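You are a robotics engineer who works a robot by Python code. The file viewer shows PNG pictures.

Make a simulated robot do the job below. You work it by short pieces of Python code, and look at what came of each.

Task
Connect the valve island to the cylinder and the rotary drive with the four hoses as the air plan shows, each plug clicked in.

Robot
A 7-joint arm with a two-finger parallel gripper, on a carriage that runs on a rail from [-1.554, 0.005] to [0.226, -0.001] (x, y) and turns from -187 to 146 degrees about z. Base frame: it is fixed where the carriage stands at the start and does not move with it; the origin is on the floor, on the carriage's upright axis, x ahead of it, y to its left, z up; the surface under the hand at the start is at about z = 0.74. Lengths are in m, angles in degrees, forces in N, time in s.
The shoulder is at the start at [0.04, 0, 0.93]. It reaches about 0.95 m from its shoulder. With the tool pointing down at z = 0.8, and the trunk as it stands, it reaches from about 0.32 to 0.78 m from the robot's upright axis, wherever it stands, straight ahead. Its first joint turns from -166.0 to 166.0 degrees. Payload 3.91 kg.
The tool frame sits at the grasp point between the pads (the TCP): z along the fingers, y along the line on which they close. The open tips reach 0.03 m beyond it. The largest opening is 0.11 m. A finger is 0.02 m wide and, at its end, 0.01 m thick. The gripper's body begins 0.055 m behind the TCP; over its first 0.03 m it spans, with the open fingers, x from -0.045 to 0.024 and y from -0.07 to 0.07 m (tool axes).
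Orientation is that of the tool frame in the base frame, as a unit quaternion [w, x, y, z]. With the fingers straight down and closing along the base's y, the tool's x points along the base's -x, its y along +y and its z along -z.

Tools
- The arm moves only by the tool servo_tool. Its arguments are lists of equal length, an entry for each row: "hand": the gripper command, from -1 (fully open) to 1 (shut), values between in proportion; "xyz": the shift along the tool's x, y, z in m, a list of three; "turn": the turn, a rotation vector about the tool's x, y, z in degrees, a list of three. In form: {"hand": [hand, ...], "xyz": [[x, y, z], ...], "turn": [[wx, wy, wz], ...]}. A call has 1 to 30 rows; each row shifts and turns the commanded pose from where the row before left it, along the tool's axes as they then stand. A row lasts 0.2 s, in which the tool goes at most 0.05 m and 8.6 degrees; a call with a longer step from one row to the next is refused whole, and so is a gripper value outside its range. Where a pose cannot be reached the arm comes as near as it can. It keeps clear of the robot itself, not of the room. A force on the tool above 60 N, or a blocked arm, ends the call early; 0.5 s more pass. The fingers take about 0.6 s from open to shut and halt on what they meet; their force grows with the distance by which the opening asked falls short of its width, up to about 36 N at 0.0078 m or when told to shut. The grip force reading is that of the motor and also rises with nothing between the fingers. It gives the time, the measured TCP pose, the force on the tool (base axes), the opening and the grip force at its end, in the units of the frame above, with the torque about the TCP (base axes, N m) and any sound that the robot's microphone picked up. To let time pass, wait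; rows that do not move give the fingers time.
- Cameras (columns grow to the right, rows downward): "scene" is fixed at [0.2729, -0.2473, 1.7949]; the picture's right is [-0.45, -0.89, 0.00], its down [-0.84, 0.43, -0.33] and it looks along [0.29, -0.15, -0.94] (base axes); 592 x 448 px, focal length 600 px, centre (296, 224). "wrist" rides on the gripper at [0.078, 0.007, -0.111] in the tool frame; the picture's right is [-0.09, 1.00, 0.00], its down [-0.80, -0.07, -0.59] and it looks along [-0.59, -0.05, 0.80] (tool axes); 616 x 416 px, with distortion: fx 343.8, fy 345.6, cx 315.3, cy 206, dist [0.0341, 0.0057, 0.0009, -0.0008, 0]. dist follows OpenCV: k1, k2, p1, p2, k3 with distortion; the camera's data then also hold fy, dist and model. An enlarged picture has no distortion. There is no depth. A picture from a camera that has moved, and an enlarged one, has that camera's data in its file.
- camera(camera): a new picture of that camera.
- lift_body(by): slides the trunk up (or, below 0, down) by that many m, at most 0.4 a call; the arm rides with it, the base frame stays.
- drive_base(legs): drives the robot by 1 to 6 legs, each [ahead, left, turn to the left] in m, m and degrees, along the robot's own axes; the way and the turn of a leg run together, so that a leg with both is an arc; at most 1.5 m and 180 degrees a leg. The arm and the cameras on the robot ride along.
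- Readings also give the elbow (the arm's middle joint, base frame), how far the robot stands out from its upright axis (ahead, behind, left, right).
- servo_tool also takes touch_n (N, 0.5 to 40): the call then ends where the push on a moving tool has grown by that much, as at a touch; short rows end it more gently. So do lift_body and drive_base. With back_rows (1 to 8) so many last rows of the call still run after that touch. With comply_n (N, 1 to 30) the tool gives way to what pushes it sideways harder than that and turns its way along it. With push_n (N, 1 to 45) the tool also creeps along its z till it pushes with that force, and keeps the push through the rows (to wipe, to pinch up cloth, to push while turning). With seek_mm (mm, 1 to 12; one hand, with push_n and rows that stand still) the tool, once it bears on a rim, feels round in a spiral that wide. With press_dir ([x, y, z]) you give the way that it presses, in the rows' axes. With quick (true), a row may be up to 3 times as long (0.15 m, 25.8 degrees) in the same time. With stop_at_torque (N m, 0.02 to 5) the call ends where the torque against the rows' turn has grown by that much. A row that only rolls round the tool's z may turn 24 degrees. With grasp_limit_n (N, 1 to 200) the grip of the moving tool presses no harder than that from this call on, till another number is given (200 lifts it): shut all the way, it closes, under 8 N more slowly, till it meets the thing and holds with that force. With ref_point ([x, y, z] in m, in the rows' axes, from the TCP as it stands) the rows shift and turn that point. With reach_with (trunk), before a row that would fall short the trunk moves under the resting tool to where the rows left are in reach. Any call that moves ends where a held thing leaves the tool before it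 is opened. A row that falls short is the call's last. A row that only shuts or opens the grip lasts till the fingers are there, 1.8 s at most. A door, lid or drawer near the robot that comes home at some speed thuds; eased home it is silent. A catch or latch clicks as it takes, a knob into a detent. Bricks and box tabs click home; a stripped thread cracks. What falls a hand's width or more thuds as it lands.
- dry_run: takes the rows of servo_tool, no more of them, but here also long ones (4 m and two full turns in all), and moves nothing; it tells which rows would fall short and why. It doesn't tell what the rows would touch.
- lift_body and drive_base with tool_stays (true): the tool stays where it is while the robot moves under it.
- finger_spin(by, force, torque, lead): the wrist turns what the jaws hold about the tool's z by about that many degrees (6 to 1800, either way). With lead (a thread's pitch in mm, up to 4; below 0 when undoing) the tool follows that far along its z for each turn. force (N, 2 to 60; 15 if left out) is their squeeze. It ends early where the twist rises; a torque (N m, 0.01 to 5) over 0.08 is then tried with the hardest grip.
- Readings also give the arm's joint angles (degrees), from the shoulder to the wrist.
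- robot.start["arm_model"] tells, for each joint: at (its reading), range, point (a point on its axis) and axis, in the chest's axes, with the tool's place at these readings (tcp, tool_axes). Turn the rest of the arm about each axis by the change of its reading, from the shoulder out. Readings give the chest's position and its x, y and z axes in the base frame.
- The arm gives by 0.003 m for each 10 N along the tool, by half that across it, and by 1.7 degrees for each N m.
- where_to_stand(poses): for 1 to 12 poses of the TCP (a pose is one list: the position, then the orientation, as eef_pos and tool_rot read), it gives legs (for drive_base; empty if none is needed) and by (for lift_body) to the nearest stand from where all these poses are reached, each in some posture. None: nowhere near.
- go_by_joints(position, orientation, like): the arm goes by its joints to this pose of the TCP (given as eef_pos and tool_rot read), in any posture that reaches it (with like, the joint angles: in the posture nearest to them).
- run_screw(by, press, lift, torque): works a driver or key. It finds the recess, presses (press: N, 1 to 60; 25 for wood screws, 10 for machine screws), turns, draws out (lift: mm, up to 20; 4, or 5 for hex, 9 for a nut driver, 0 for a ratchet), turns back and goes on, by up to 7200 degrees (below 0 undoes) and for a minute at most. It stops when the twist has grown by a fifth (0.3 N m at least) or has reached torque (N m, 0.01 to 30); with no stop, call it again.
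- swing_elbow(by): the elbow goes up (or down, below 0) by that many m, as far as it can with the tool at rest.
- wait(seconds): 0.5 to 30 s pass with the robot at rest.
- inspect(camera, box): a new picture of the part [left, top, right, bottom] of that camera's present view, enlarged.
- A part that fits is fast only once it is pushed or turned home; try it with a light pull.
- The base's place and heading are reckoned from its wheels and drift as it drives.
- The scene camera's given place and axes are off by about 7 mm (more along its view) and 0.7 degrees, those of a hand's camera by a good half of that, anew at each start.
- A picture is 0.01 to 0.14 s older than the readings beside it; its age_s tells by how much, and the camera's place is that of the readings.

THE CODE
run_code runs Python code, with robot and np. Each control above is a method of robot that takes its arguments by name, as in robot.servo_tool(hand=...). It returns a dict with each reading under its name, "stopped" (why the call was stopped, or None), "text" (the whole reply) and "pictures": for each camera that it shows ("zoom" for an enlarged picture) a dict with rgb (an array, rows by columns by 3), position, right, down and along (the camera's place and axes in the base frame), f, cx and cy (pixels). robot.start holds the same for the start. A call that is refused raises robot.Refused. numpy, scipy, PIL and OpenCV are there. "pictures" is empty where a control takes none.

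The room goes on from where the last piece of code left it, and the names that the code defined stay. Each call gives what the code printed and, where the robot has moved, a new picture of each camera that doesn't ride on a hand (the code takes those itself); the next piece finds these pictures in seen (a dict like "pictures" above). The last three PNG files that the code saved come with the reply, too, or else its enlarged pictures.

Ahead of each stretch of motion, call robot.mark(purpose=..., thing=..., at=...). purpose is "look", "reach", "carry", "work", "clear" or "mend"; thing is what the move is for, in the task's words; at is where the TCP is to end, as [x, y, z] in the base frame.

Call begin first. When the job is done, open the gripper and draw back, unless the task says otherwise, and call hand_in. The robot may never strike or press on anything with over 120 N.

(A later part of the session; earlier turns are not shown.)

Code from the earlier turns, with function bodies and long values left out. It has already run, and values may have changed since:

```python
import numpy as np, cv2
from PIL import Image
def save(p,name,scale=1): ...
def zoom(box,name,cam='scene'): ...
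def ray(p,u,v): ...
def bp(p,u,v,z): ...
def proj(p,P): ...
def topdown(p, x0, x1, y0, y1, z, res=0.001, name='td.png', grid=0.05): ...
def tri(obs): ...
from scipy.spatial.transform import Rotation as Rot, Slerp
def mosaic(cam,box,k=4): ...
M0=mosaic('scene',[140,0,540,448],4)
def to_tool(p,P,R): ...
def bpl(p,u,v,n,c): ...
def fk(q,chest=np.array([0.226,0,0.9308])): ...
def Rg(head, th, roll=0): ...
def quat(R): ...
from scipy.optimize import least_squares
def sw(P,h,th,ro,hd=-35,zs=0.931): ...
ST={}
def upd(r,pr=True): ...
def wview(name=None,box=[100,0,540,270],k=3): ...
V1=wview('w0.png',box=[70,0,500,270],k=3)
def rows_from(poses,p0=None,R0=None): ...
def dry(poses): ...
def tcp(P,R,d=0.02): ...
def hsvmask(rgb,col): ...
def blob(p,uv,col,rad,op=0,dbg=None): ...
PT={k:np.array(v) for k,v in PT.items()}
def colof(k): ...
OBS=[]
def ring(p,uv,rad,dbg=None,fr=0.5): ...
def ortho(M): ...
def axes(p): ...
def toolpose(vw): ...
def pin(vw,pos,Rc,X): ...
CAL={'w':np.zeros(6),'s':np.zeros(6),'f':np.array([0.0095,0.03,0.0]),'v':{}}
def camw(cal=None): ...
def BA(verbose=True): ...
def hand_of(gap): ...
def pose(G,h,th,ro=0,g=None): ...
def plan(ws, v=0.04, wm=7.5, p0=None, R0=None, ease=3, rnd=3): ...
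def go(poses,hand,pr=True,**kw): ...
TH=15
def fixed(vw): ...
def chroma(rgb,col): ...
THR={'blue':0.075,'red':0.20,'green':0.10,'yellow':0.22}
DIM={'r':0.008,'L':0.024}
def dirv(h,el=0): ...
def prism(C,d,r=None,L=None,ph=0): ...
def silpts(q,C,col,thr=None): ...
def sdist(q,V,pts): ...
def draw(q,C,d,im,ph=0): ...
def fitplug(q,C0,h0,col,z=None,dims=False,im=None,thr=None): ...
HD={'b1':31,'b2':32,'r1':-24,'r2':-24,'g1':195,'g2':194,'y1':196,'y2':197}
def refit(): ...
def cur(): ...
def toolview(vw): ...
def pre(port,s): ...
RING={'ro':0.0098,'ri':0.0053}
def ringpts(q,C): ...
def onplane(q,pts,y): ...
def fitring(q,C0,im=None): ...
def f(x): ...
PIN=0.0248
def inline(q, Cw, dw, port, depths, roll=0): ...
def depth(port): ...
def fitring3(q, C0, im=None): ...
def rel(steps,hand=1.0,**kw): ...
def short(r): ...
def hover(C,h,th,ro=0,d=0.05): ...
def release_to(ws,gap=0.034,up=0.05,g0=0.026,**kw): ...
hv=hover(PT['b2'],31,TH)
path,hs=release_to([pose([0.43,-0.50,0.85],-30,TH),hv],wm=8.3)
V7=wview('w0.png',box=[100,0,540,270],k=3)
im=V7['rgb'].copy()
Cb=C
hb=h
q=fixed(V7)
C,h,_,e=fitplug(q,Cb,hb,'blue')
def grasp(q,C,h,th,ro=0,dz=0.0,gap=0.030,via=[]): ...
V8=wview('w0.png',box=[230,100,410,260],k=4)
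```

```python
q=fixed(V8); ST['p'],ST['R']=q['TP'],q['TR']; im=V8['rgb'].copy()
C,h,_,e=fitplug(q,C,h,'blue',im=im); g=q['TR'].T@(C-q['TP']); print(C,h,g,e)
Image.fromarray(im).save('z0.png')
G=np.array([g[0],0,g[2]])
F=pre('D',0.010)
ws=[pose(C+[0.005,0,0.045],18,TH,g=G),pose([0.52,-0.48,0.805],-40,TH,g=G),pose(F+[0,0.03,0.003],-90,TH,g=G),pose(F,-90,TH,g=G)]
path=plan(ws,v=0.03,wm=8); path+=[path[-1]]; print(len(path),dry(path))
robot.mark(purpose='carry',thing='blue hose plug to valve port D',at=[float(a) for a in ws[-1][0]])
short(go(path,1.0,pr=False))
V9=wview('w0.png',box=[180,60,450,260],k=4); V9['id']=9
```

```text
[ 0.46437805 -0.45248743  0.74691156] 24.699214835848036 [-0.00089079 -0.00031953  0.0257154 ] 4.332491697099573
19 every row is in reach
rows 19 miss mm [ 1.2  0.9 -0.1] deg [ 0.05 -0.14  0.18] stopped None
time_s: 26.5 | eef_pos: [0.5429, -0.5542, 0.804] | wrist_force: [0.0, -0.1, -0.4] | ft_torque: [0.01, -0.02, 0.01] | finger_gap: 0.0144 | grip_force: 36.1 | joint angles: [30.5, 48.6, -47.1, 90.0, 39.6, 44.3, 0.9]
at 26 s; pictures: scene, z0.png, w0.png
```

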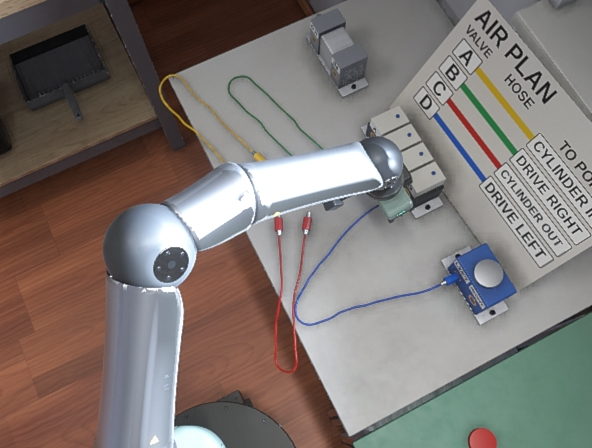

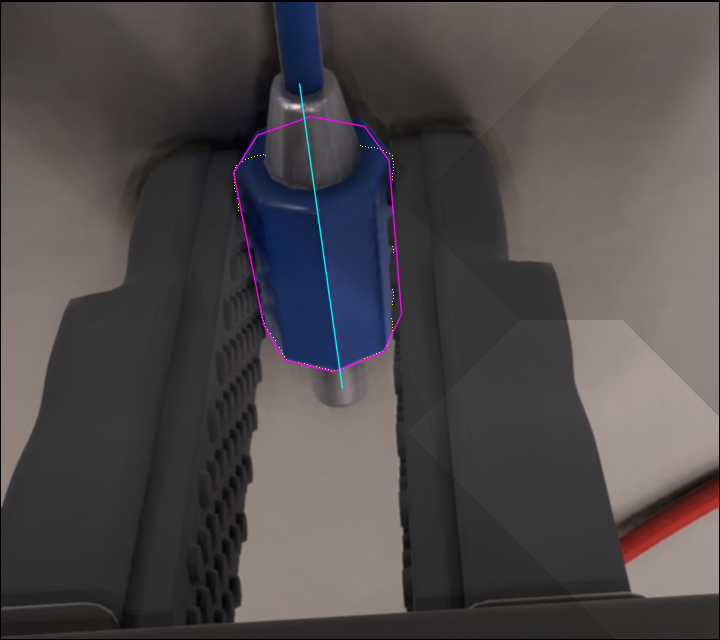

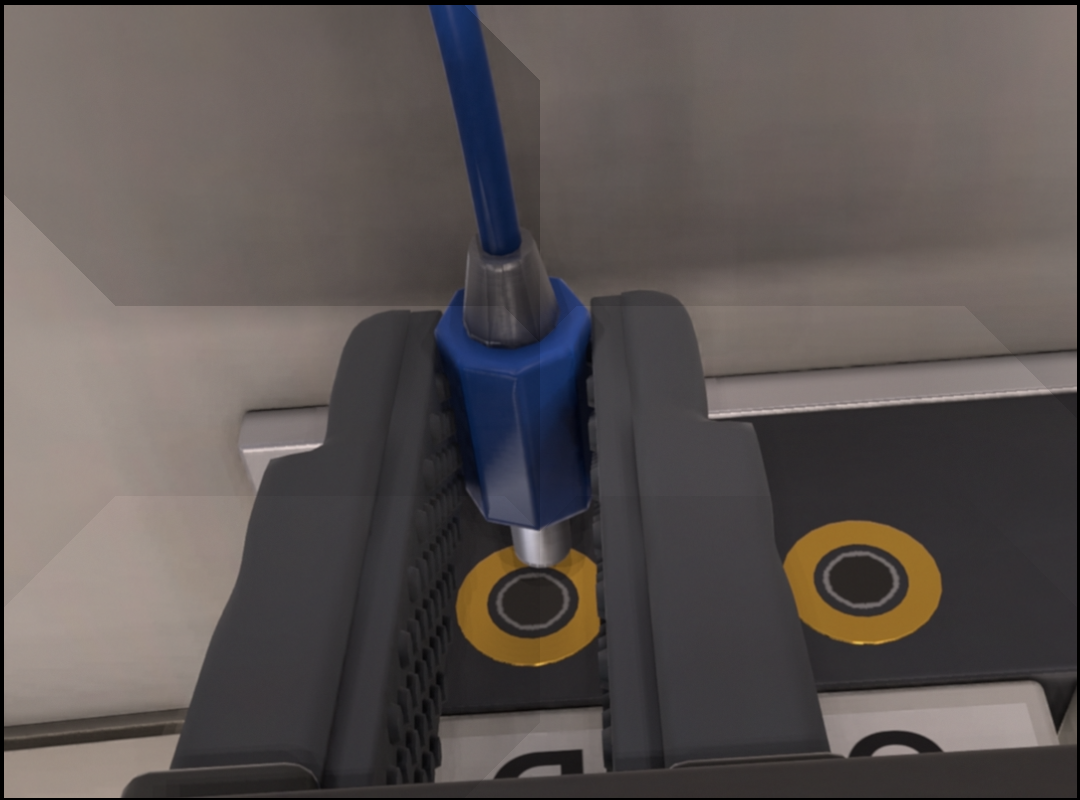

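```python
q=fixed(V9); im=V9['rgb'].copy()
for k in ('D','C'):
    C,C3,rr,inl=fitring3(q,PT[k],im); print(k,C.round(4),C3.round(4),rr.round(5),inl); OBS.append((V9,k,proj(q,C)[0]))
BA()
q=fixed(V9)
for k in ('D','C'): print(fitring3(q,PT[k]))
def fitheld(q,pk,Cw,h=-90,ph=0,el=0):
    def f(x):
        V=prism(x[:3],dirv(x[3]*1000,x[4]*1000),ph=x[5]*1000)
        g=q['TR'].T@(x[:3]-q['TP']); g0=q['TR'].T@(Cw-q['TP'])
        return np.r_[np.concatenate([proj(q,V[e*8+i])[0]-np.array(uv) for (e,i),uv in pk.items()]),(g[2]-g0[2])/0.0006,(x[4]*1000-el)/2]
    s=least_squares(f,np.r_[Cw,h/1000,el/1000,ph/1000],x_scale=0.001); print('fit',s.x[:3].round(4),(s.x[3:]*1000).round(1),'res',s.fun.round(1),'in tool',(q['TR'].T@(s.x[:3]-q['TP'])).round(4))
    return s.x[:3],s.x[3]*1000,s.x[4]*1000
Cw=q['TP']+q['TR']@G; draw(q,Cw,dirv(-90),im); print(Cw)
Image.fromarray(im[200:760,300:800]).resize((1000,1120)).save('z0.png')
```

```text
D [ 0.54   -0.5974  0.7785] [ 0.54   -0.5972  0.7787] [0.01003 0.00595] 0.803448275862069
C [ 0.5822 -0.5976  0.7785] [ 0.5821 -0.5972  0.7788] [0.01003 0.00598] 0.9145962732919255
cost 11.4 n 179
wrist [-6.04  2.17  4.72] [ 0.09 -0.35 -0.11] sd [0.42 0.32 1.03] [0.11 0.11 0.1 ]
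scene [2.08 3.53 1.8 ] [-0.84 -0.34  0.29]
finger [0.0092 0.0298 0.0008] plug z, port y, port z [ 0.7471 -0.5973  0.7794] [0.001  0.0009 0.0018]
A [ 0.6672 -0.5976  0.7793] [1.2 0.8 1.6]
B [ 0.6249 -0.5974  0.7796] [1.  0.8 1.7]
C [ 0.583  -0.5973  0.7795] [0.6 0.7 1.1]
D [ 0.5409 -0.5971  0.7795] [0.5 0.6 1.1]
IN [ 0.8198 -0.5976  0.7798] [2.4 1.5 3.7]
LEFT [ 0.3681 -0.597   0.7789] [0.4 0.7 1. ]
OUT [ 0.9076 -0.5977  0.78  ] [2.9 1.5 3.8]
RIGHT [ 0.32   -0.5969  0.7789] [0.5 0.7 1. ]
b1 [ 0.5128 -0.4897  0.7472] [0.6 0.4 1. ]
b2 [ 0.4865 -0.4461  0.7471] [0.5 0.5 1. ]
g1 [ 0.6551 -0.4676  0.7471] [0.9 0.6 1. ]
g2 [ 0.6683 -0.5183  0.7471] [1.  0.6 1. ]
r1 [ 0.6012 -0.3709  0.7471] [0.9 0.7 1. ]
r2 [ 0.579  -0.4181  0.7471] [0.8 0.6 1. ]
y1 [ 0.7221 -0.3418  0.7471] [1.3 0.9 1. ]
y2 [ 0.7376 -0.3937  0.7471] [1.3 0.9 1. ]
big residuals []
view offsets {0: array([ 0.2, -0.9,  0.2]), 1: array([-0.1, -0.1, -0.3]), 2: array([-0.2, -0. , -0.1]), 3: array([-0.4,  0.3, -0.2]), 5: array([-0.3,  0.1, -0.1]), 7: array([0.3, 0. , 0.3]), 9: array([ 0.8, -0.3,  0.4])}
(array([ 0.54089   , -0.59713114,  0.77940637]), array([ 0.54086708, -0.59742846,  0.77917329]), array([0.00999732, 0.00592875]), 0.8017241379310345)
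(array([ 0.58290674, -0.59727139,  0.77940853]), array([ 0.58293048, -0.59737753,  0.77932542]), array([0.00999348, 0.0059544 ]), 0.9130434782608695)
[ 0.54318143 -0.56196688  0.78000955]
at 26 s; pictures: z0.png
```

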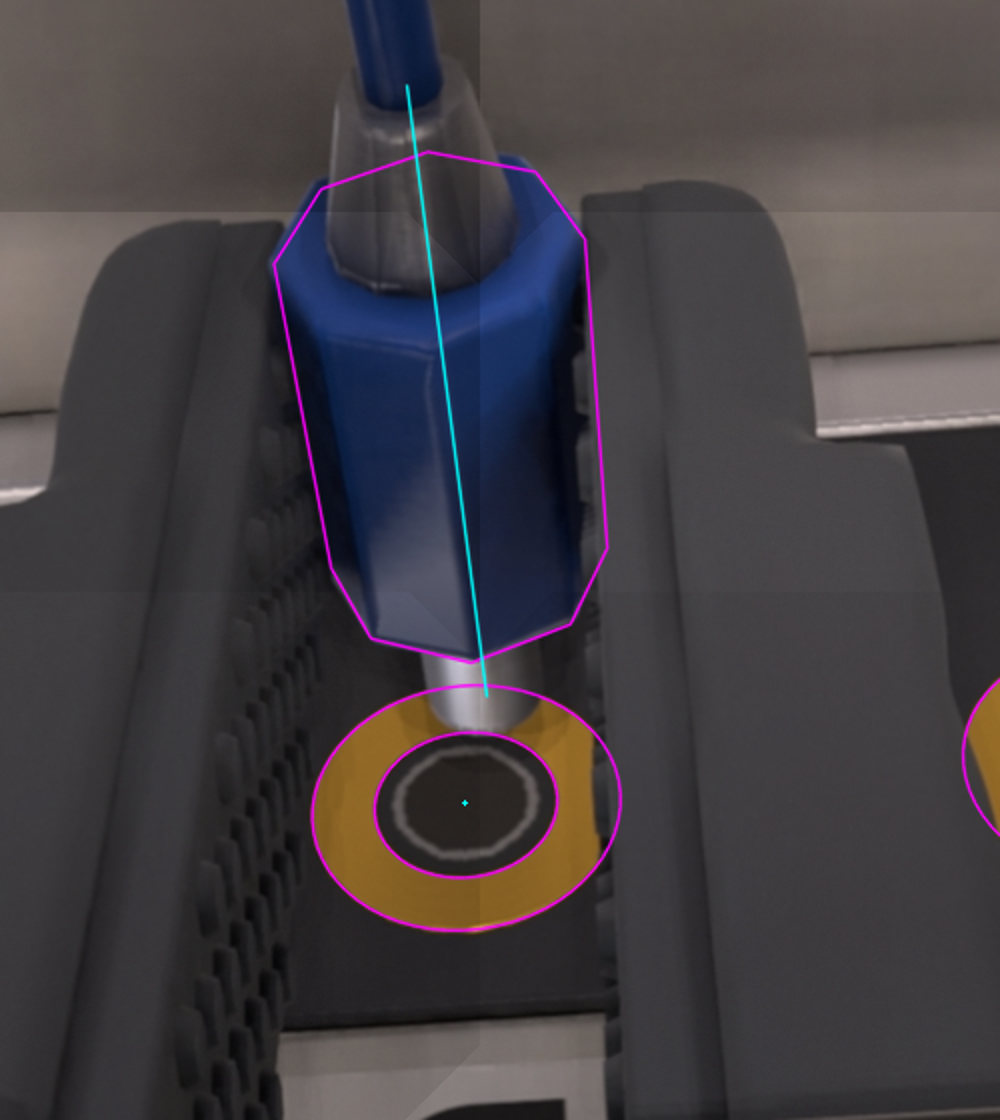

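```python
RING.update(ro=0.00998,ri=0.00597)
def enter(q,Cw,dw,port,name):
    global G
    ST['p'],ST['R']=q['TP'],q['TR']
    d0=PT[port][1]-(Cw[1]-PIN)
    ps,G=inline(q,Cw,dw,port,[d0+0.003,-0.003,0.0,0.003,0.0055])
    robot.mark(purpose='work',thing=name,at=[float(a) for a in ps[-1][0]+[0,-0.0065,0]])
    r=go(ps,1.0,pr=False,touch_n=5); short(r)
    d=depth(port); print('dx, depth, dz',d); return r,d
def home(port,d,over=0.0036):
    L=0.0118-d[1]/1000+over; n=max(2,int(np.ceil(L/0.0025)))
    r=rel([[0,-L/n,0]]*n+[[0,0,0]],touch_n=25); print('dx, depth, dz',depth(port)); return r
def pull(port,k=2.8):
    f=ST['r']['wrist_force'][1]; L=(f+4.5)/k/1000
    r=rel([[0,L/2,0]]*2+[[0,0,0]]*2); print('dx, depth, dz',depth(port)); return r
r,d=enter(q,Cw,dirv(-90),'D','blue hose plug into valve port D')
if r['stopped'] is None and d[1]>3.5:
    r=home('D',d)
    if 'snap' in r['text']: pull('D')
Z=zoom([255,110,375,250],'z0.png',cam='wrist')
```

```text
rows 5 miss mm [-0.7 -0.5 -1.3] deg [ 0.21  0.11 -0.03] stopped None
time_s: 27.8 | eef_pos: [0.5401, -0.5709, 0.8028] | wrist_force: [-1.2, 2.6, -2.0] | ft_torque: [0.1, 0.06, -0.01] | finger_gap: 0.0144 | grip_force: 35.8 | joint angles: [32.2, 50.6, -47.6, 86.7, 40.7, 46.4, 0.3]
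dx, depth, dz [-0.7  5.4 -1.1]
time_s: 29.1 | eef_pos: [0.5405, -0.577, 0.8034] | wrist_force: [-0.3, 10.1, -1.1] | ft_torque: [0.28, 0.03, -0.04] | finger_gap: 0.0144 | grip_force: 35.8 | joint angles: [33.4, 51.5, -47.3, 84.6, 40.6, 47.8, 0.5]
dx, depth, dz [-1.  11.9 -0.9]
at 29 s; pictures: scene, z0.png
```

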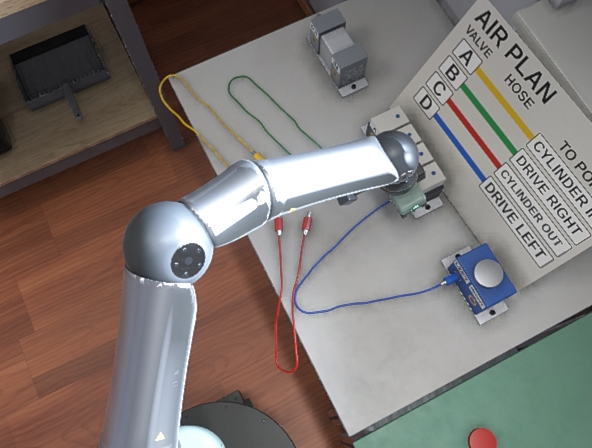

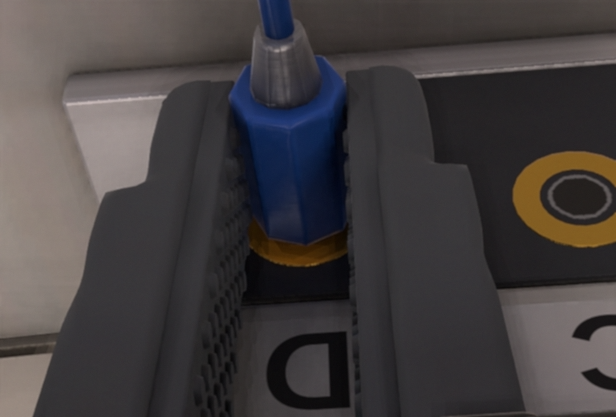

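```python
r=rel([[0,-0.001,0]]*2+[[0,0,0]],touch_n=15); print(depth('D'))
Z=zoom([255,110,375,250],'z0.png',cam='wrist')
```

```text
time_s: 29.8 | eef_pos: [0.5402, -0.5789, 0.8038] | wrist_force: [-0.9, 10.7, -0.6] | ft_torque: [0.22, 0.01, -0.01] | finger_gap: 0.0144 | grip_force: 35.7 | joint angles: [33.6, 51.6, -47.2, 84.3, 40.6, 47.9, 0.4] | heard: snap
[-0.6 14.  -1. ]
at 30 s; pictures: scene, z0.png
```

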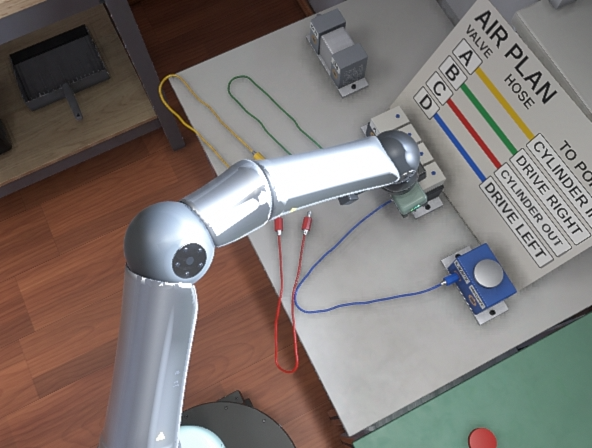

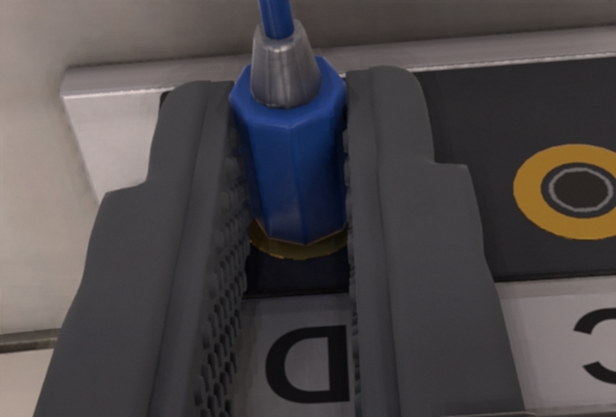

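```python
r=pull('D')
qm=fixed(M0); q1=fixed(V1)
for nm,a,b in [('dot C',(1125,614),(343,667)),('dot B',(1077,539),(370,735))]:
    print(nm,tri([(qm,*a),(q1,*b)]))
# front top corners of the valves, cylinder and drive, on the plane of the ports' face
for nm,uv in [('valve A front top',(925,472)),('valve D front top',(1111,776)),('cyl IN front top',(790,247)),('cyl OUT front top',(683,77)),('drive front top',(1259,1036))]:
    print(nm,bpl(qm,*uv,[0,1,0],-0.5975).round(4))
```

```text
time_s: 30.7 | eef_pos: [0.5402, -0.5786, 0.8034] | wrist_force: [1.5, -5.3, -3.3] | mean force: [1.22, -5.3, -3.1] | ft_torque: [-0.04, 0.0, 0.03] | finger_gap: 0.0144 | grip_force: 35.7 | joint angles: [33.1, 51.2, -47.2, 85.4, 40.8, 46.3, 0.2]
dx, depth, dz [-0.6 13.8 -0.3]
dot C (array([ 0.58317318, -0.64258452,  0.82210336]), [0.0, 0.0])
dot B (array([ 0.62445144, -0.64216253,  0.8230494 ]), [0.0001, 0.0001])
valve A front top [ 0.6846 -0.5975  0.8241]
valve D front top [ 0.5194 -0.5975  0.8226]
cyl IN front top [ 0.8143 -0.5975  0.8282]
cyl OUT front top [ 0.9225 -0.5975  0.8258]
drive front top [ 0.3922 -0.5975  0.81  ]
at 31 s; pictures: scene
```

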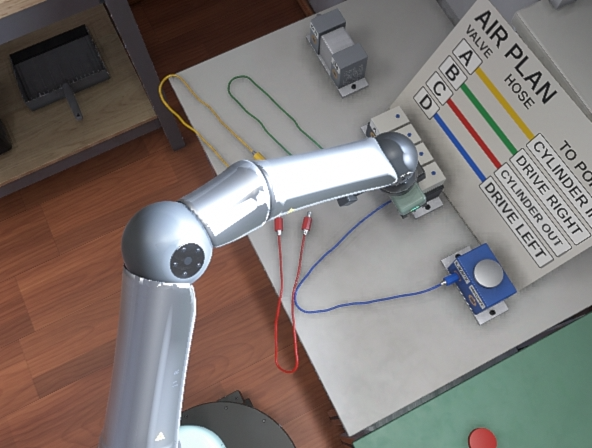

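```python
def clear(name,up=0.035,gap=0.026):
    ST['p'],ST['R']=cur(); p,R=ST['p'],ST['R']
    p1=p+np.array([0,-0.0015,0]); top=p1-up*R[:,2]
    path=[(p1,R),(p1,R)]+plan([(top,R)],p0=p1,R0=R,v=0.02,ease=2)
    robot.mark(purpose='clear',thing=name,at=[float(a) for a in top])
    short(go(path,hand_of(gap),pr=False)); ST['p'],ST['R']=cur()
def reach(name,C,h,th,via=[],gap=0.034,ro=0):
    hv=hover(C,h,th,ro); path=plan(via+[hv],wm=8.3); print(dry(path))
    robot.mark(purpose='reach',thing=name,at=[float(a) for a in pose(C,h,th,ro)[0]])
    short(go(path,np.linspace(hand_of(0.026),hand_of(gap),len(path)),pr=False))
clear('blue hose plug in valve port D')
reach('green hose plug',PT['g2'],194.6,TH,via=[pose([0.61,-0.53,0.835],-128,TH)])
V10=wview('w0.png',box=[100,0,540,270],k=3); V10['id']=10
```

```text
rows 5 miss mm [0.7 2.9 2.7] deg [ 0.03  0.06 -0.05] stopped None
time_s: 32.1 | eef_pos: [0.5408, -0.568, 0.8402] | wrist_force: [-0.1, -0.4, 0.3] | ft_torque: [0.0, -0.01, 0.0] | finger_gap: 0.0262 | grip_force: 0.0 | joint angles: [31.0, 47.7, -49.3, 86.3, 38.3, 48.9, 1.7]
every row is in reach
rows 12 miss mm [-0.4 -1.7 -0.6] deg [-0.08  0.17 -0.1 ] stopped None
time_s: 34.9 | eef_pos: [0.6869, -0.5151, 0.8199] | wrist_force: [0.5, 1.0, 0.5] | ft_torque: [-0.04, 0.01, 0.01] | finger_gap: 0.0343 | grip_force: 0.2 | joint angles: [23.2, 69.9, -64.1, 53.6, 43.3, 84.4, 97.2]
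at 35 s; pictures: scene, w0.png
```

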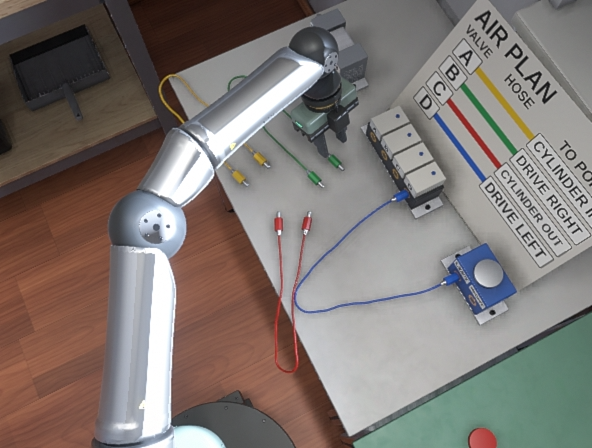

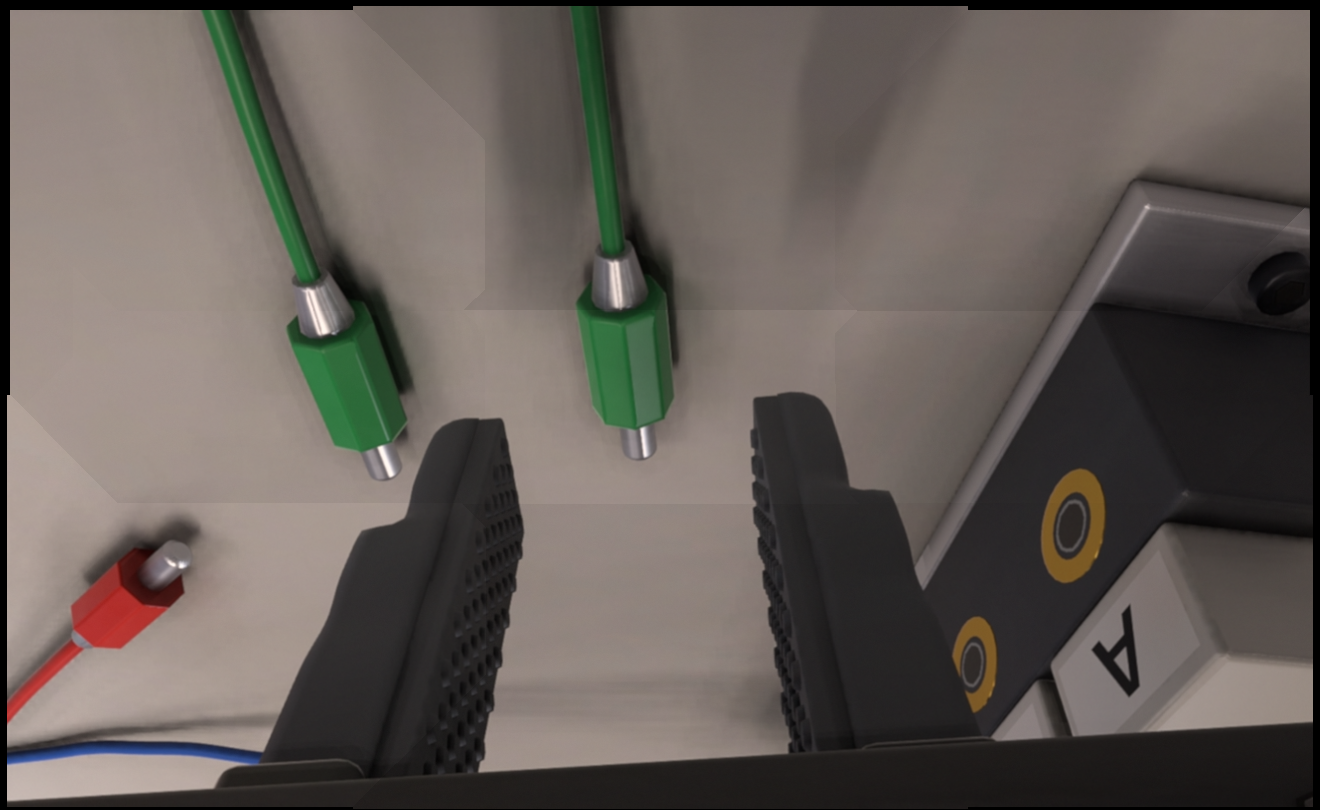

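```python
q=fixed(V10); im=V10['rgb'].copy()
for k in ('g1','g2'):
    C2,h2,_,e=fitplug(q,PT[k],HD[k],'green',im=im); print(k,C2.round(4),PT[k].round(4),h2,e); OBS.append((V10,k,proj(q,C2)[0]))
for k in ('A','B'):
    C,C3,rr,inl=fitring3(q,PT[k],im); print(k,C.round(4),C3.round(4),rr.round(5),inl); OBS.append((V10,k,proj(q,C)[0]))
BA()
Image.fromarray(im).save('z0.png')
q=fixed(V10); C,h,_,e=fitplug(q,PT['g2'],194.6,'green'); print(C,h)
```

```text
g1 [ 0.6538 -0.468   0.7471] [ 0.6551 -0.4676  0.7471] 193.44058849251815 1.3858327967873643
g2 [ 0.6671 -0.5185  0.7471] [ 0.6683 -0.5183  0.7471] 195.11442082680583 2.4260996738706364
A [ 0.6664 -0.5976  0.7795] [ 0.6664 -0.5975  0.7795] [0.01001 0.00594] 0.8668280871670703
B [ 0.6244 -0.5974  0.7795] [ 0.6249 -0.597   0.7799] [0.01021 0.00579] 0.6599326599326599
cost 12.1 n 193
wrist [-6.06  2.2   4.46] [ 0.11 -0.37 -0.1 ] sd [0.41 0.29 0.98] [0.1  0.09 0.1 ]
scene [2.99 4.17 0.9 ] [-0.86 -0.27  0.28]
finger [0.0092 0.0297 0.0009] plug z, port y, port z [ 0.7476 -0.5974  0.7796] [0.0008 0.0008 0.0018]
A [ 0.6666 -0.5975  0.7797] [0.5 0.5 0.9]
B [ 0.6246 -0.5974  0.7797] [0.5 0.4 0.9]
C [ 0.5827 -0.5974  0.7795] [0.5 0.6 1.1]
D [ 0.5407 -0.5972  0.7796] [0.4 0.5 1.1]
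IN [ 0.8191 -0.5976  0.78  ] [2.2 1.4 3.7]
LEFT [ 0.3679 -0.5971  0.779 ] [0.4 0.6 1. ]
OUT [ 0.9068 -0.5978  0.7802] [2.6 1.4 3.7]
RIGHT [ 0.3199 -0.5969  0.7791] [0.5 0.6 1. ]
b1 [ 0.5124 -0.4898  0.7476] [0.4 0.4 0.9]
b2 [ 0.4862 -0.4463  0.7476] [0.4 0.4 0.9]
g1 [ 0.6544 -0.4679  0.7476] [0.5 0.4 0.9]
g2 [ 0.6676 -0.5184  0.7476] [0.5 0.4 0.8]
r1 [ 0.6007 -0.3712  0.7476] [0.7 0.5 0.9]
r2 [ 0.5786 -0.4183  0.7476] [0.6 0.4 0.9]
y1 [ 0.7214 -0.3421  0.7476] [1.  0.8 0.9]
y2 [ 0.7368 -0.3939  0.7476] [0.9 0.7 0.9]
big residuals []
view offsets {0: array([ 0.2, -0.9,  0.2]), 1: array([-0. , -0.1, -0.5]), 2: array([-0.3,  0. , -0.1]), 3: array([-0.5,  0.3, -0.2]), 5: array([-0.3,  0.1, -0.1]), 7: array([0.3, 0. , 0.4]), 9: array([ 0.6, -0.3,  0.4]), 10: array([0.2, 0. , 0. ])}
[ 0.66760344 -0.51843464  0.74760022] 195.22264138727905
at 35 s; pictures: z0.png
```

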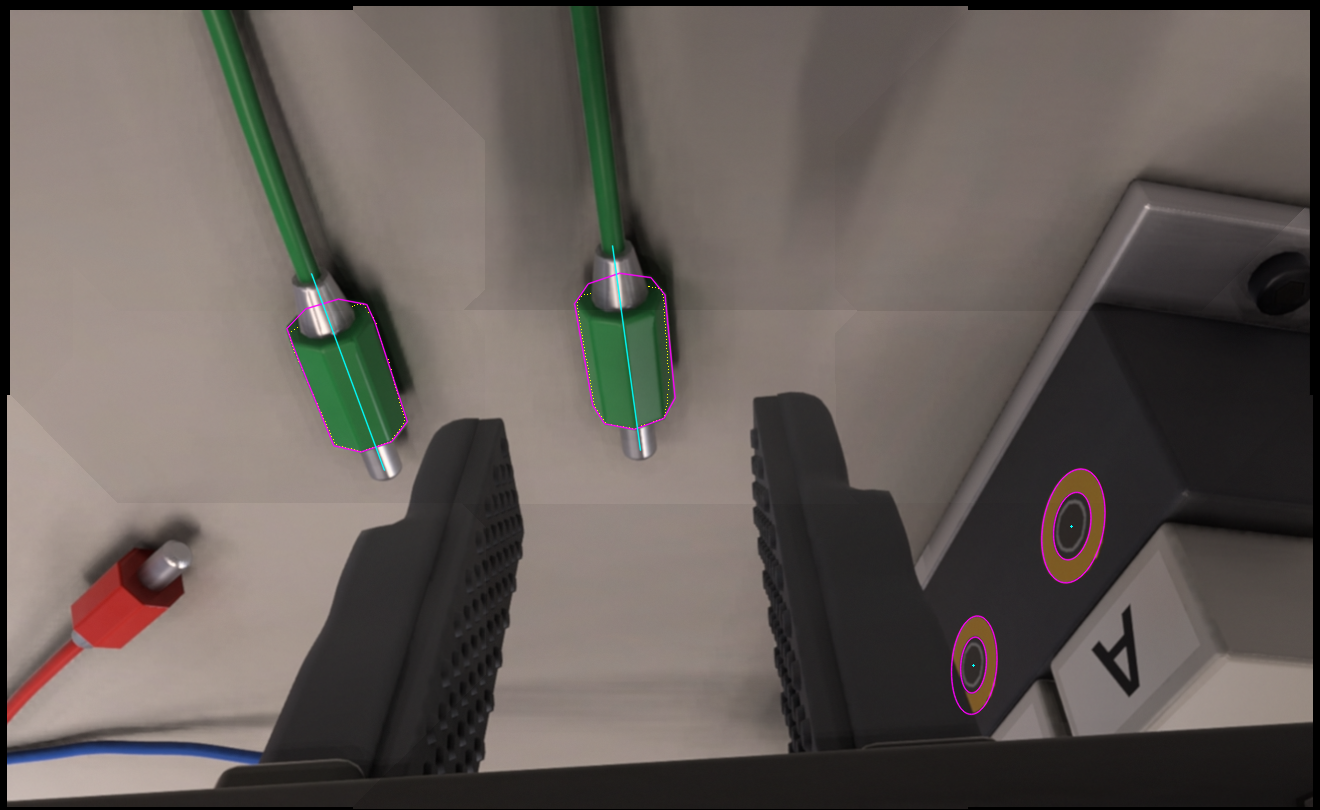

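```python
grasp(q,C,194.8,TH)
V11=wview(None,box=[230,100,410,260],k=4); V11['id']=11
q=fixed(V11); ST['p'],ST['R']=q['TP'],q['TR']; im=V11['rgb'].copy()
C,h,_,e=fitplug(q,C,194.8,'green',im=im); g=q['TR'].T@(C-q['TP']); print(C,h,g,e)
Image.fromarray(im).save('z0.png')
assert 0.013<ST['r']['finger_gap']<0.016 and 0.023<g[2]<0.028
G=np.array([g[0],0,g[2]])
F=pre('B',0.010)
ws=[pose(C+[-0.003,0,0.04],200,TH,g=G),pose(F+[0.003,0.03,0.008],255,TH,g=G),pose(F,-90,TH,g=G)]
path=plan(ws,v=0.03,wm=8); path+=[path[-1]]; print(len(path),dry(path))
robot.mark(purpose='carry',thing='green hose plug to valve port B',at=[float(a) for a in ws[-1][0]])
short(go(path,1.0,pr=False))
V12=wview(None,box=[180,60,450,260],k=4); V12['id']=12
def atport(V,port,others=[],ph=0):
    q=fixed(V)
    for k in [port]+others:
        C,C3,rr,inl=fitring3(q,PT[k]); print(k,C.round(4),C3.round(4),rr.round(5),round(inl,2)); OBS.append((V,k,proj(q,C)[0]))
    BA(False); q=fixed(V); im=V['rgb'].copy()
    C,C3,rr,inl=fitring3(q,PT[port],im); print('port',PT[port].round(4),'seen',C.round(4),C3.round(4))
    Cw=q['TP']+q['TR']@G; draw(q,Cw,dirv(-90),im,ph=ph); print('plug',Cw.round(4))
    Image.fromarray(im[200:760,300:800]).resize((1000,1120)).save('z1.png')
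    return q,Cw
q,Cw=atport(V12,'B',['C','A'])
```

```text
lowest corner over table mm 1.7
rows 6 miss mm [-2.6 -0.7 -0.3] deg [ 0.36 -0.25 -0.01] stopped None
time_s: 36.9 | eef_pos: [0.6715, -0.5174, 0.7724] | wrist_force: [-0.2, -0.2, -0.2] | mean force: [0.22, 0.33, -0.15] | ft_torque: [0.0, -0.02, 0.0] | finger_gap: 0.0142 | grip_force: 35.8 | joint angles: [22.3, 72.8, -63.9, 58.8, 46.2, 79.2, 94.1]
[ 0.66176227 -0.51856603  0.74760022] 218.54963546800923 [-0.00341346 -0.00164775  0.02684449] 11.434457616802087
13 every row is in reach
rows 13 miss mm [0.8 0.1 0.8] deg [-0.19  0.22 -0.19] stopped None
time_s: 39.7 | eef_pos: [0.6254, -0.5522, 0.8055] | wrist_force: [0.7, -0.2, 0.2] | ft_torque: [-0.01, -0.02, -0.02] | finger_gap: 0.0142 | grip_force: 35.9 | joint angles: [25.5, 54.9, -49.5, 79.3, 39.9, 50.5, 11.2]
B [ 0.624  -0.5974  0.7799] [ 0.6239 -0.5982  0.7793] [0.00995 0.00591] 0.81
C [ 0.5822 -0.5974  0.7798] [ 0.5821 -0.5976  0.7796] [0.01018 0.00575] 0.82
A [ 0.6658 -0.5975  0.7799] [ 0.666  -0.5983  0.7793] [0.00994 0.00593] 0.95
port [ 0.6244 -0.5974  0.7797] seen [ 0.6244 -0.5974  0.7798] [ 0.6243 -0.5981  0.7792]
plug [ 0.6256 -0.562   0.7796]
at 40 s; pictures: scene, z0.png, z1.png
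```

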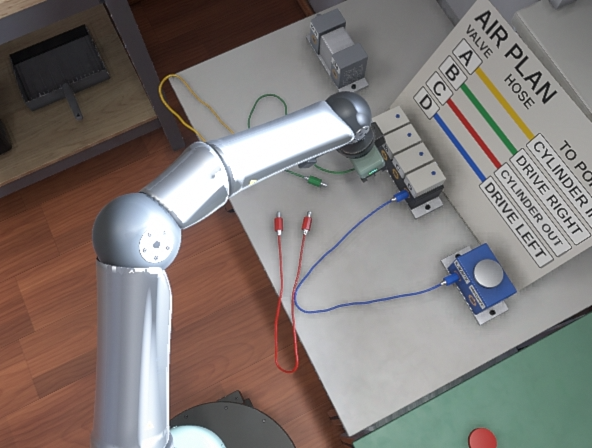

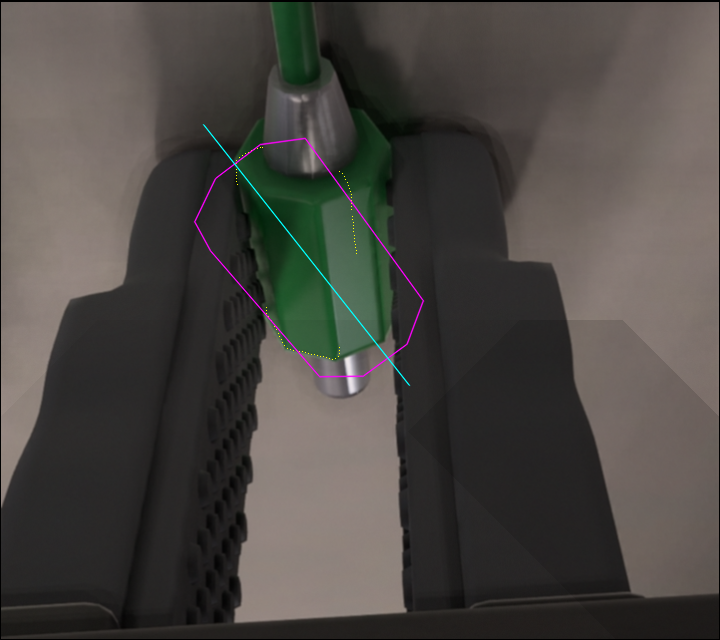

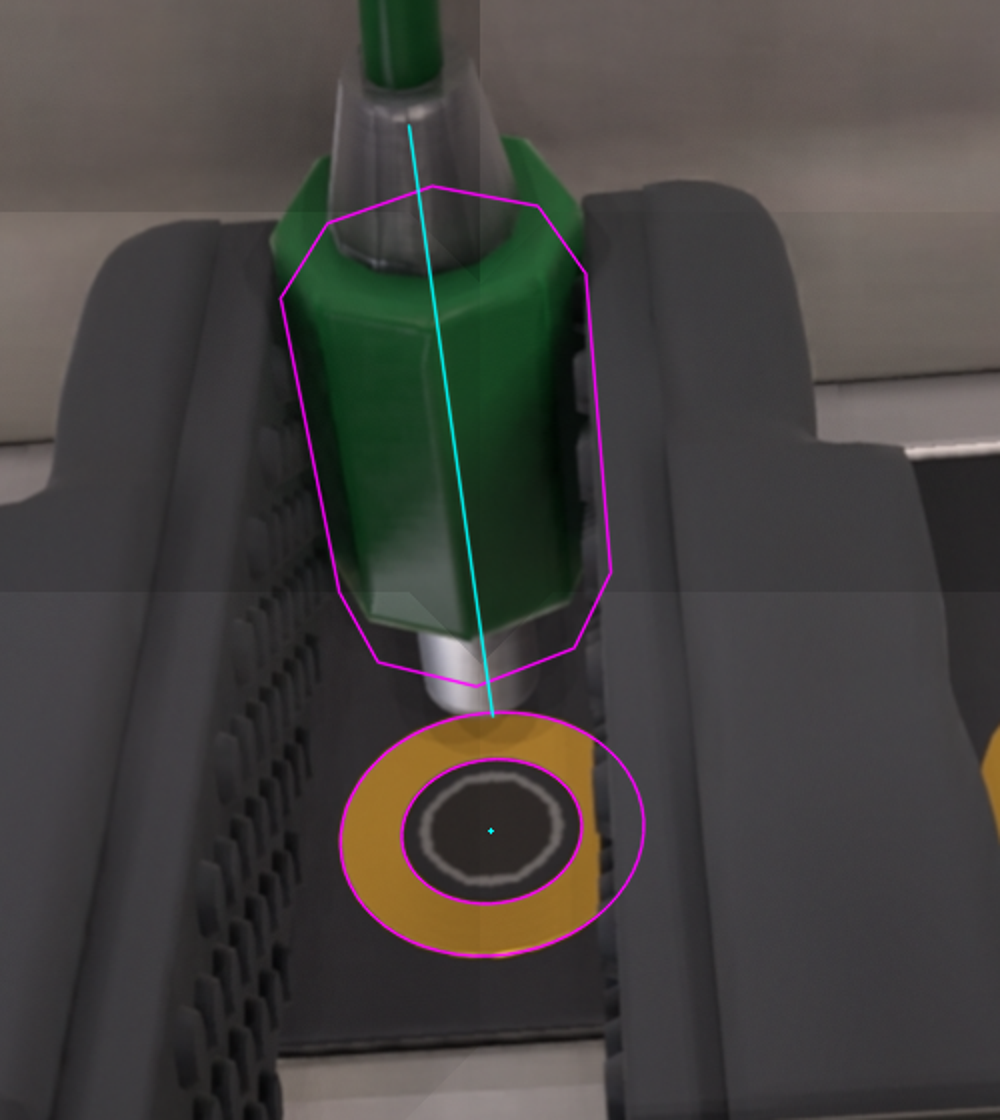

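```python
def fitheld(q,pk,Cw,h=-90,ph=0,el=0,V=None):
    pk={k:np.array(uv)/2+[300,200] for k,uv in pk.items()}
    up=Rot.from_rotvec(np.array([0,-1,0])*np.radians(ph)).as_matrix()@np.array([0,0,1.])
    def f(x):
        Vv=prism(x[:3],dirv(x[3]*1000,x[4]*1000),L=0.0236,ph=x[5]*1000)
        return np.r_[np.concatenate([proj(q,Vv[e*8+i])[0]-uv for (e,i),uv in pk.items()]),(x[:3]-Cw)@up/0.0004,(x[4]*1000-el)/1.0]
    s=least_squares(f,np.r_[Cw,h/1000,el/1000,ph/1000],x_scale=0.001); print('fit',s.x[:3].round(4),(s.x[3:]*1000).round(1),'res',s.fun.round(1),'in tool',(q['TR'].T@(s.x[:3]-q['TP'])).round(4))
    return s.x[:3],s.x[3]*1000,s.x[4]*1000
Cf,hf,ef=fitheld(q,{(0,2):(470,639),(0,3):(369,616),(0,1):(570,600),(1,4):(271,243),(1,7):(524,140),(1,5):(320,160),(1,2):(432,332)},Cw)
```

```text
fit [ 0.6255 -0.5585  0.7791] [-90.8  -1.   -2.1] res [ 0.7  0.4  0.5  0.6 -0.6 -0.4 -0.3 -2.1  2.6  0.6 -2.9  0.9  0.1  0.4
 -1.3 -1. ] in tool [ 0.0002 -0.0001  0.0264]
at 40 s; pictures: none, as the robot has not moved
```

```python
def home(port,d,over=0.0045):
    L=0.013-d[1]/1000+over; n=max(2,int(np.ceil(L/0.0025)))
    r=rel([[0,-L/n,0]]*n+[[0,0,0]],touch_n=25); print('dx, depth, dz',depth(port)); return r
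def insert(q,Cw,dw,port,name):
    r,d=enter(q,Cw,dw,port,name)
    if r['stopped'] is None and d[1]>3.5:
        r=home(port,d)
        if 'snap' in r['text']: pull(port)
    return zoom([255,110,375,250],'z0.png',cam='wrist')
Z=insert(q,np.array([0.6255,-0.5585,0.7793]),dirv(-90.3),'B','green hose plug into valve port B')
```

```text
rows 5 miss mm [0.1 0.9 0.2] deg [0.31 0.06 0.05] stopped None
time_s: 41.1 | eef_pos: [0.6246, -0.5704, 0.8053] | wrist_force: [-0.8, 1.2, -1.7] | ft_torque: [0.11, 0.04, 0.0] | finger_gap: 0.0142 | grip_force: 36.1 | joint angles: [28.5, 56.7, -48.8, 75.0, 39.8, 52.4, 10.9]
dx, depth, dz [-0.   4.4 -0.7]
time_s: 42.9 | eef_pos: [0.6254, -0.5798, 0.8045] | wrist_force: [-1.3, 10.9, -1.5] | ft_torque: [0.27, 0.05, -0.06] | finger_gap: 0.0142 | grip_force: 36.2 | joint angles: [30.2, 57.8, -48.4, 72.0, 39.7, 54.1, 11.2] | heard: snap
dx, depth, dz [ 0.6 13.6 -0.8]
time_s: 43.8 | eef_pos: [0.6253, -0.5794, 0.8041] | wrist_force: [2.8, -7.1, -2.7] | mean force: [0.43, -3.0, -2.4] | ft_torque: [-0.11, -0.03, -0.03] | finger_gap: 0.0142 | grip_force: 36.1 | joint angles: [29.6, 57.4, -48.5, 73.2, 39.7, 52.7, 11.1]
dx, depth, dz [ 0.3 13.5 -0.9]
at 44 s; pictures: scene, z0.png
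```

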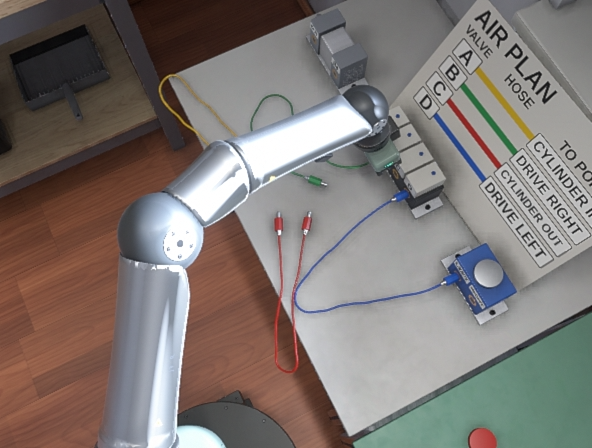

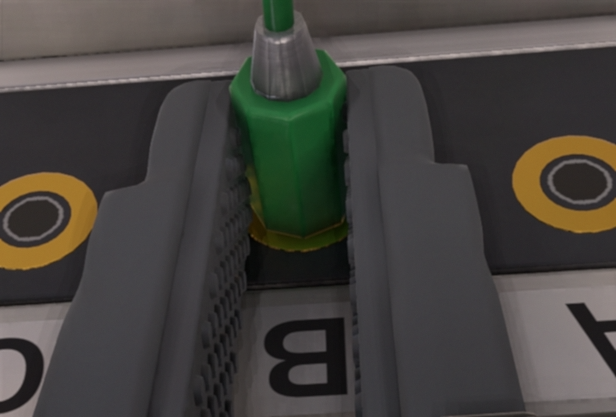

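```python
M1=mosaic('scene',[230,70,400,260],4); qm=fixed(M1); im=M1['rgb'].copy()
for k in ('r1','r2','g1'):
    C2,h2,_,e=fitplug(qm,PT[k],HD[k] if k!='g1' else 220,colof(k),im=im); print(k,C2.round(4),PT[k].round(4),h2,e)
    if k=='r2': Cr,hr=C2,h2
Image.fromarray(im).save('z0.png')
clear('green hose plug in valve port B')
reach('red hose plug',Cr,hr,TH,via=[pose([0.60,-0.49,0.84],-60,TH)])
V13=wview('w0.png',box=[100,0,540,270],k=3); V13['id']=13
```

```text
r1 [ 0.6027 -0.3667  0.7476] [ 0.6006 -0.3713  0.7477] -25.12431666067646 0.8763177227450842
r2 [ 0.5801 -0.4139  0.7476] [ 0.5784 -0.4184  0.7476] -39.01657828454371 3.2667957960276484
g1 [ 0.6493 -0.466   0.7476] [ 0.6542 -0.4679  0.7476] 221.20267984514956 0.3782077411788406
rows 5 miss mm [0.1 1.4 0.5] deg [ 0.25 -0.22  0.01] stopped None
time_s: 45.2 | eef_pos: [0.625, -0.5701, 0.8385] | wrist_force: [0.4, 0.2, 0.4] | ft_torque: [-0.02, 0.04, -0.01] | finger_gap: 0.0265 | grip_force: 0.0 | joint angles: [28.4, 54.2, -49.6, 73.6, 37.9, 55.5, 11.8]
every row is in reach
rows 9 miss mm [-1.4  0.2  0.3] deg [-0.11 -0.07  0.24] stopped None
time_s: 47.7 | eef_pos: [0.5634, -0.4013, 0.8214] | wrist_force: [0.5, 0.8, 0.7] | ft_torque: [-0.03, -0.01, 0.01] | finger_gap: 0.034 | grip_force: 0.1 | joint angles: [27.5, 26.1, -32.9, 116.3, 36.4, 31.5, -47.0]
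at 48 s; pictures: scene, z0.png, w0.png
```

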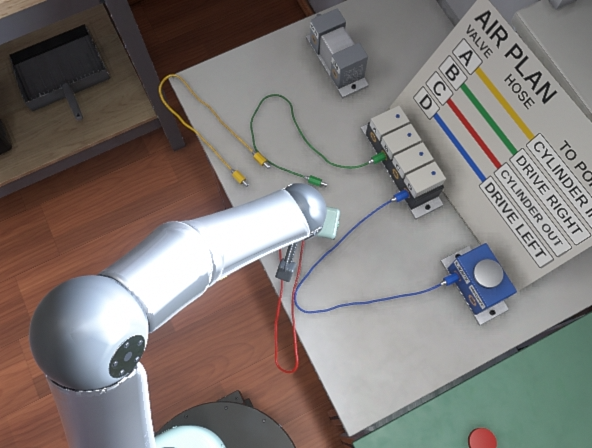

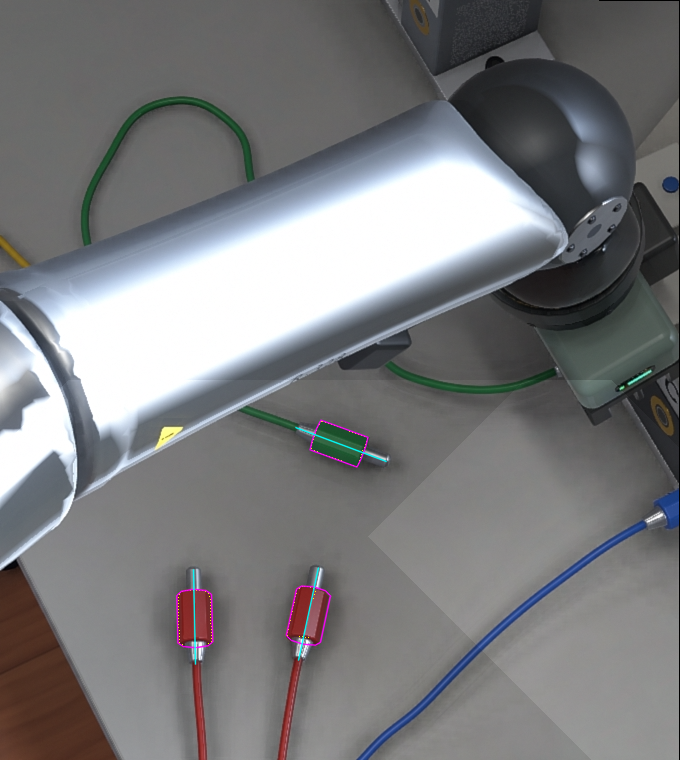

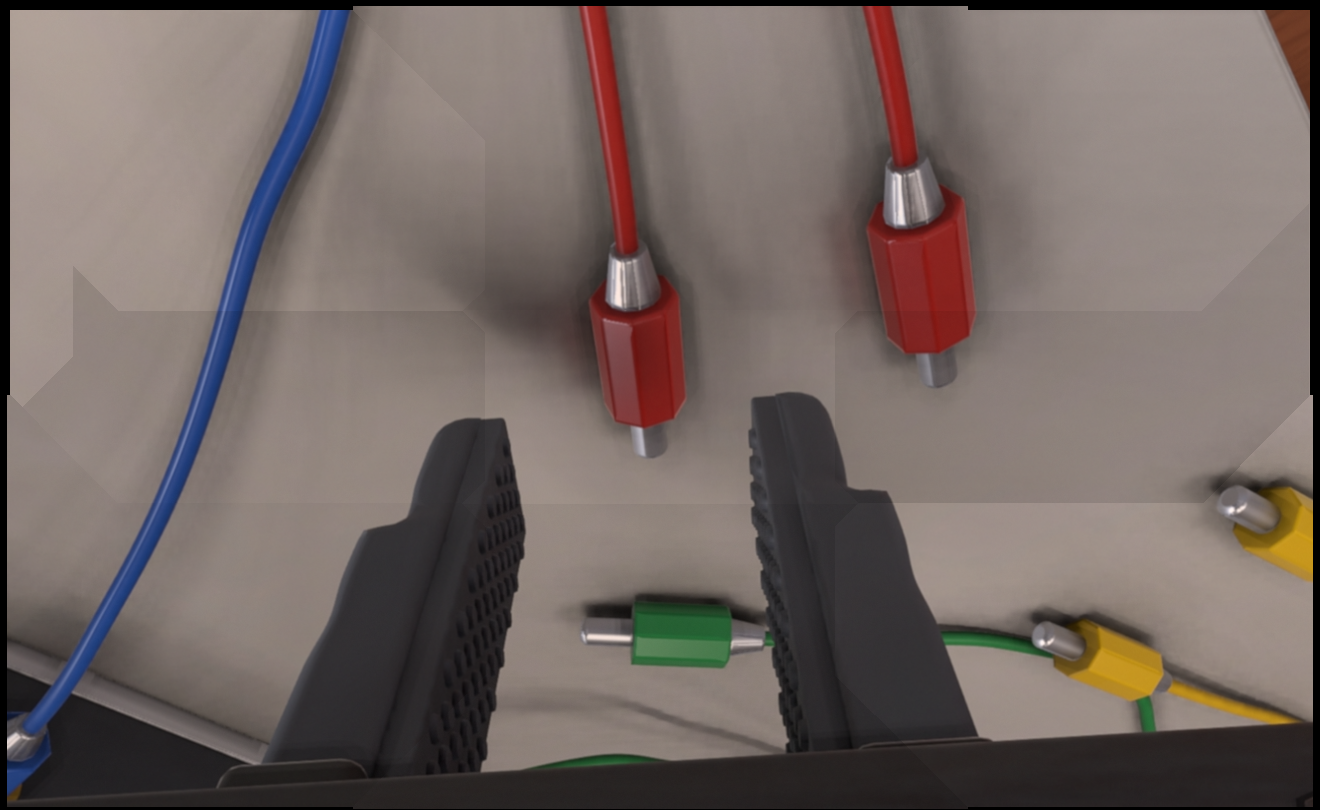

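```python
THR.update(red=0.10,green=0.03,yellow=0.14); DIM['L']=0.0236
q=fixed(V13); im=V13['rgb'].copy()
C,h,_,e=fitplug(q,Cr,hr,'red',im=im); print(C.round(4),h,e)
for k,hh in (('r1',-25),('g1',221)):
    C2,h2,_,e=fitplug(q,PT[k],hh,colof(k),im=im); print(k,C2.round(4),h2,e)
Image.fromarray(im).save('z0.png')
```

```text
[ 0.5796 -0.4133  0.7476] -38.41807972644957 1.5525283918110546
r1 [ 0.6021 -0.3667  0.7476] -24.47935156162276 1.4301529506645407
g1 [ 0.6484 -0.4657  0.7476] 221.39592383527946 0.6311480415759304
at 48 s; pictures: z0.png
```

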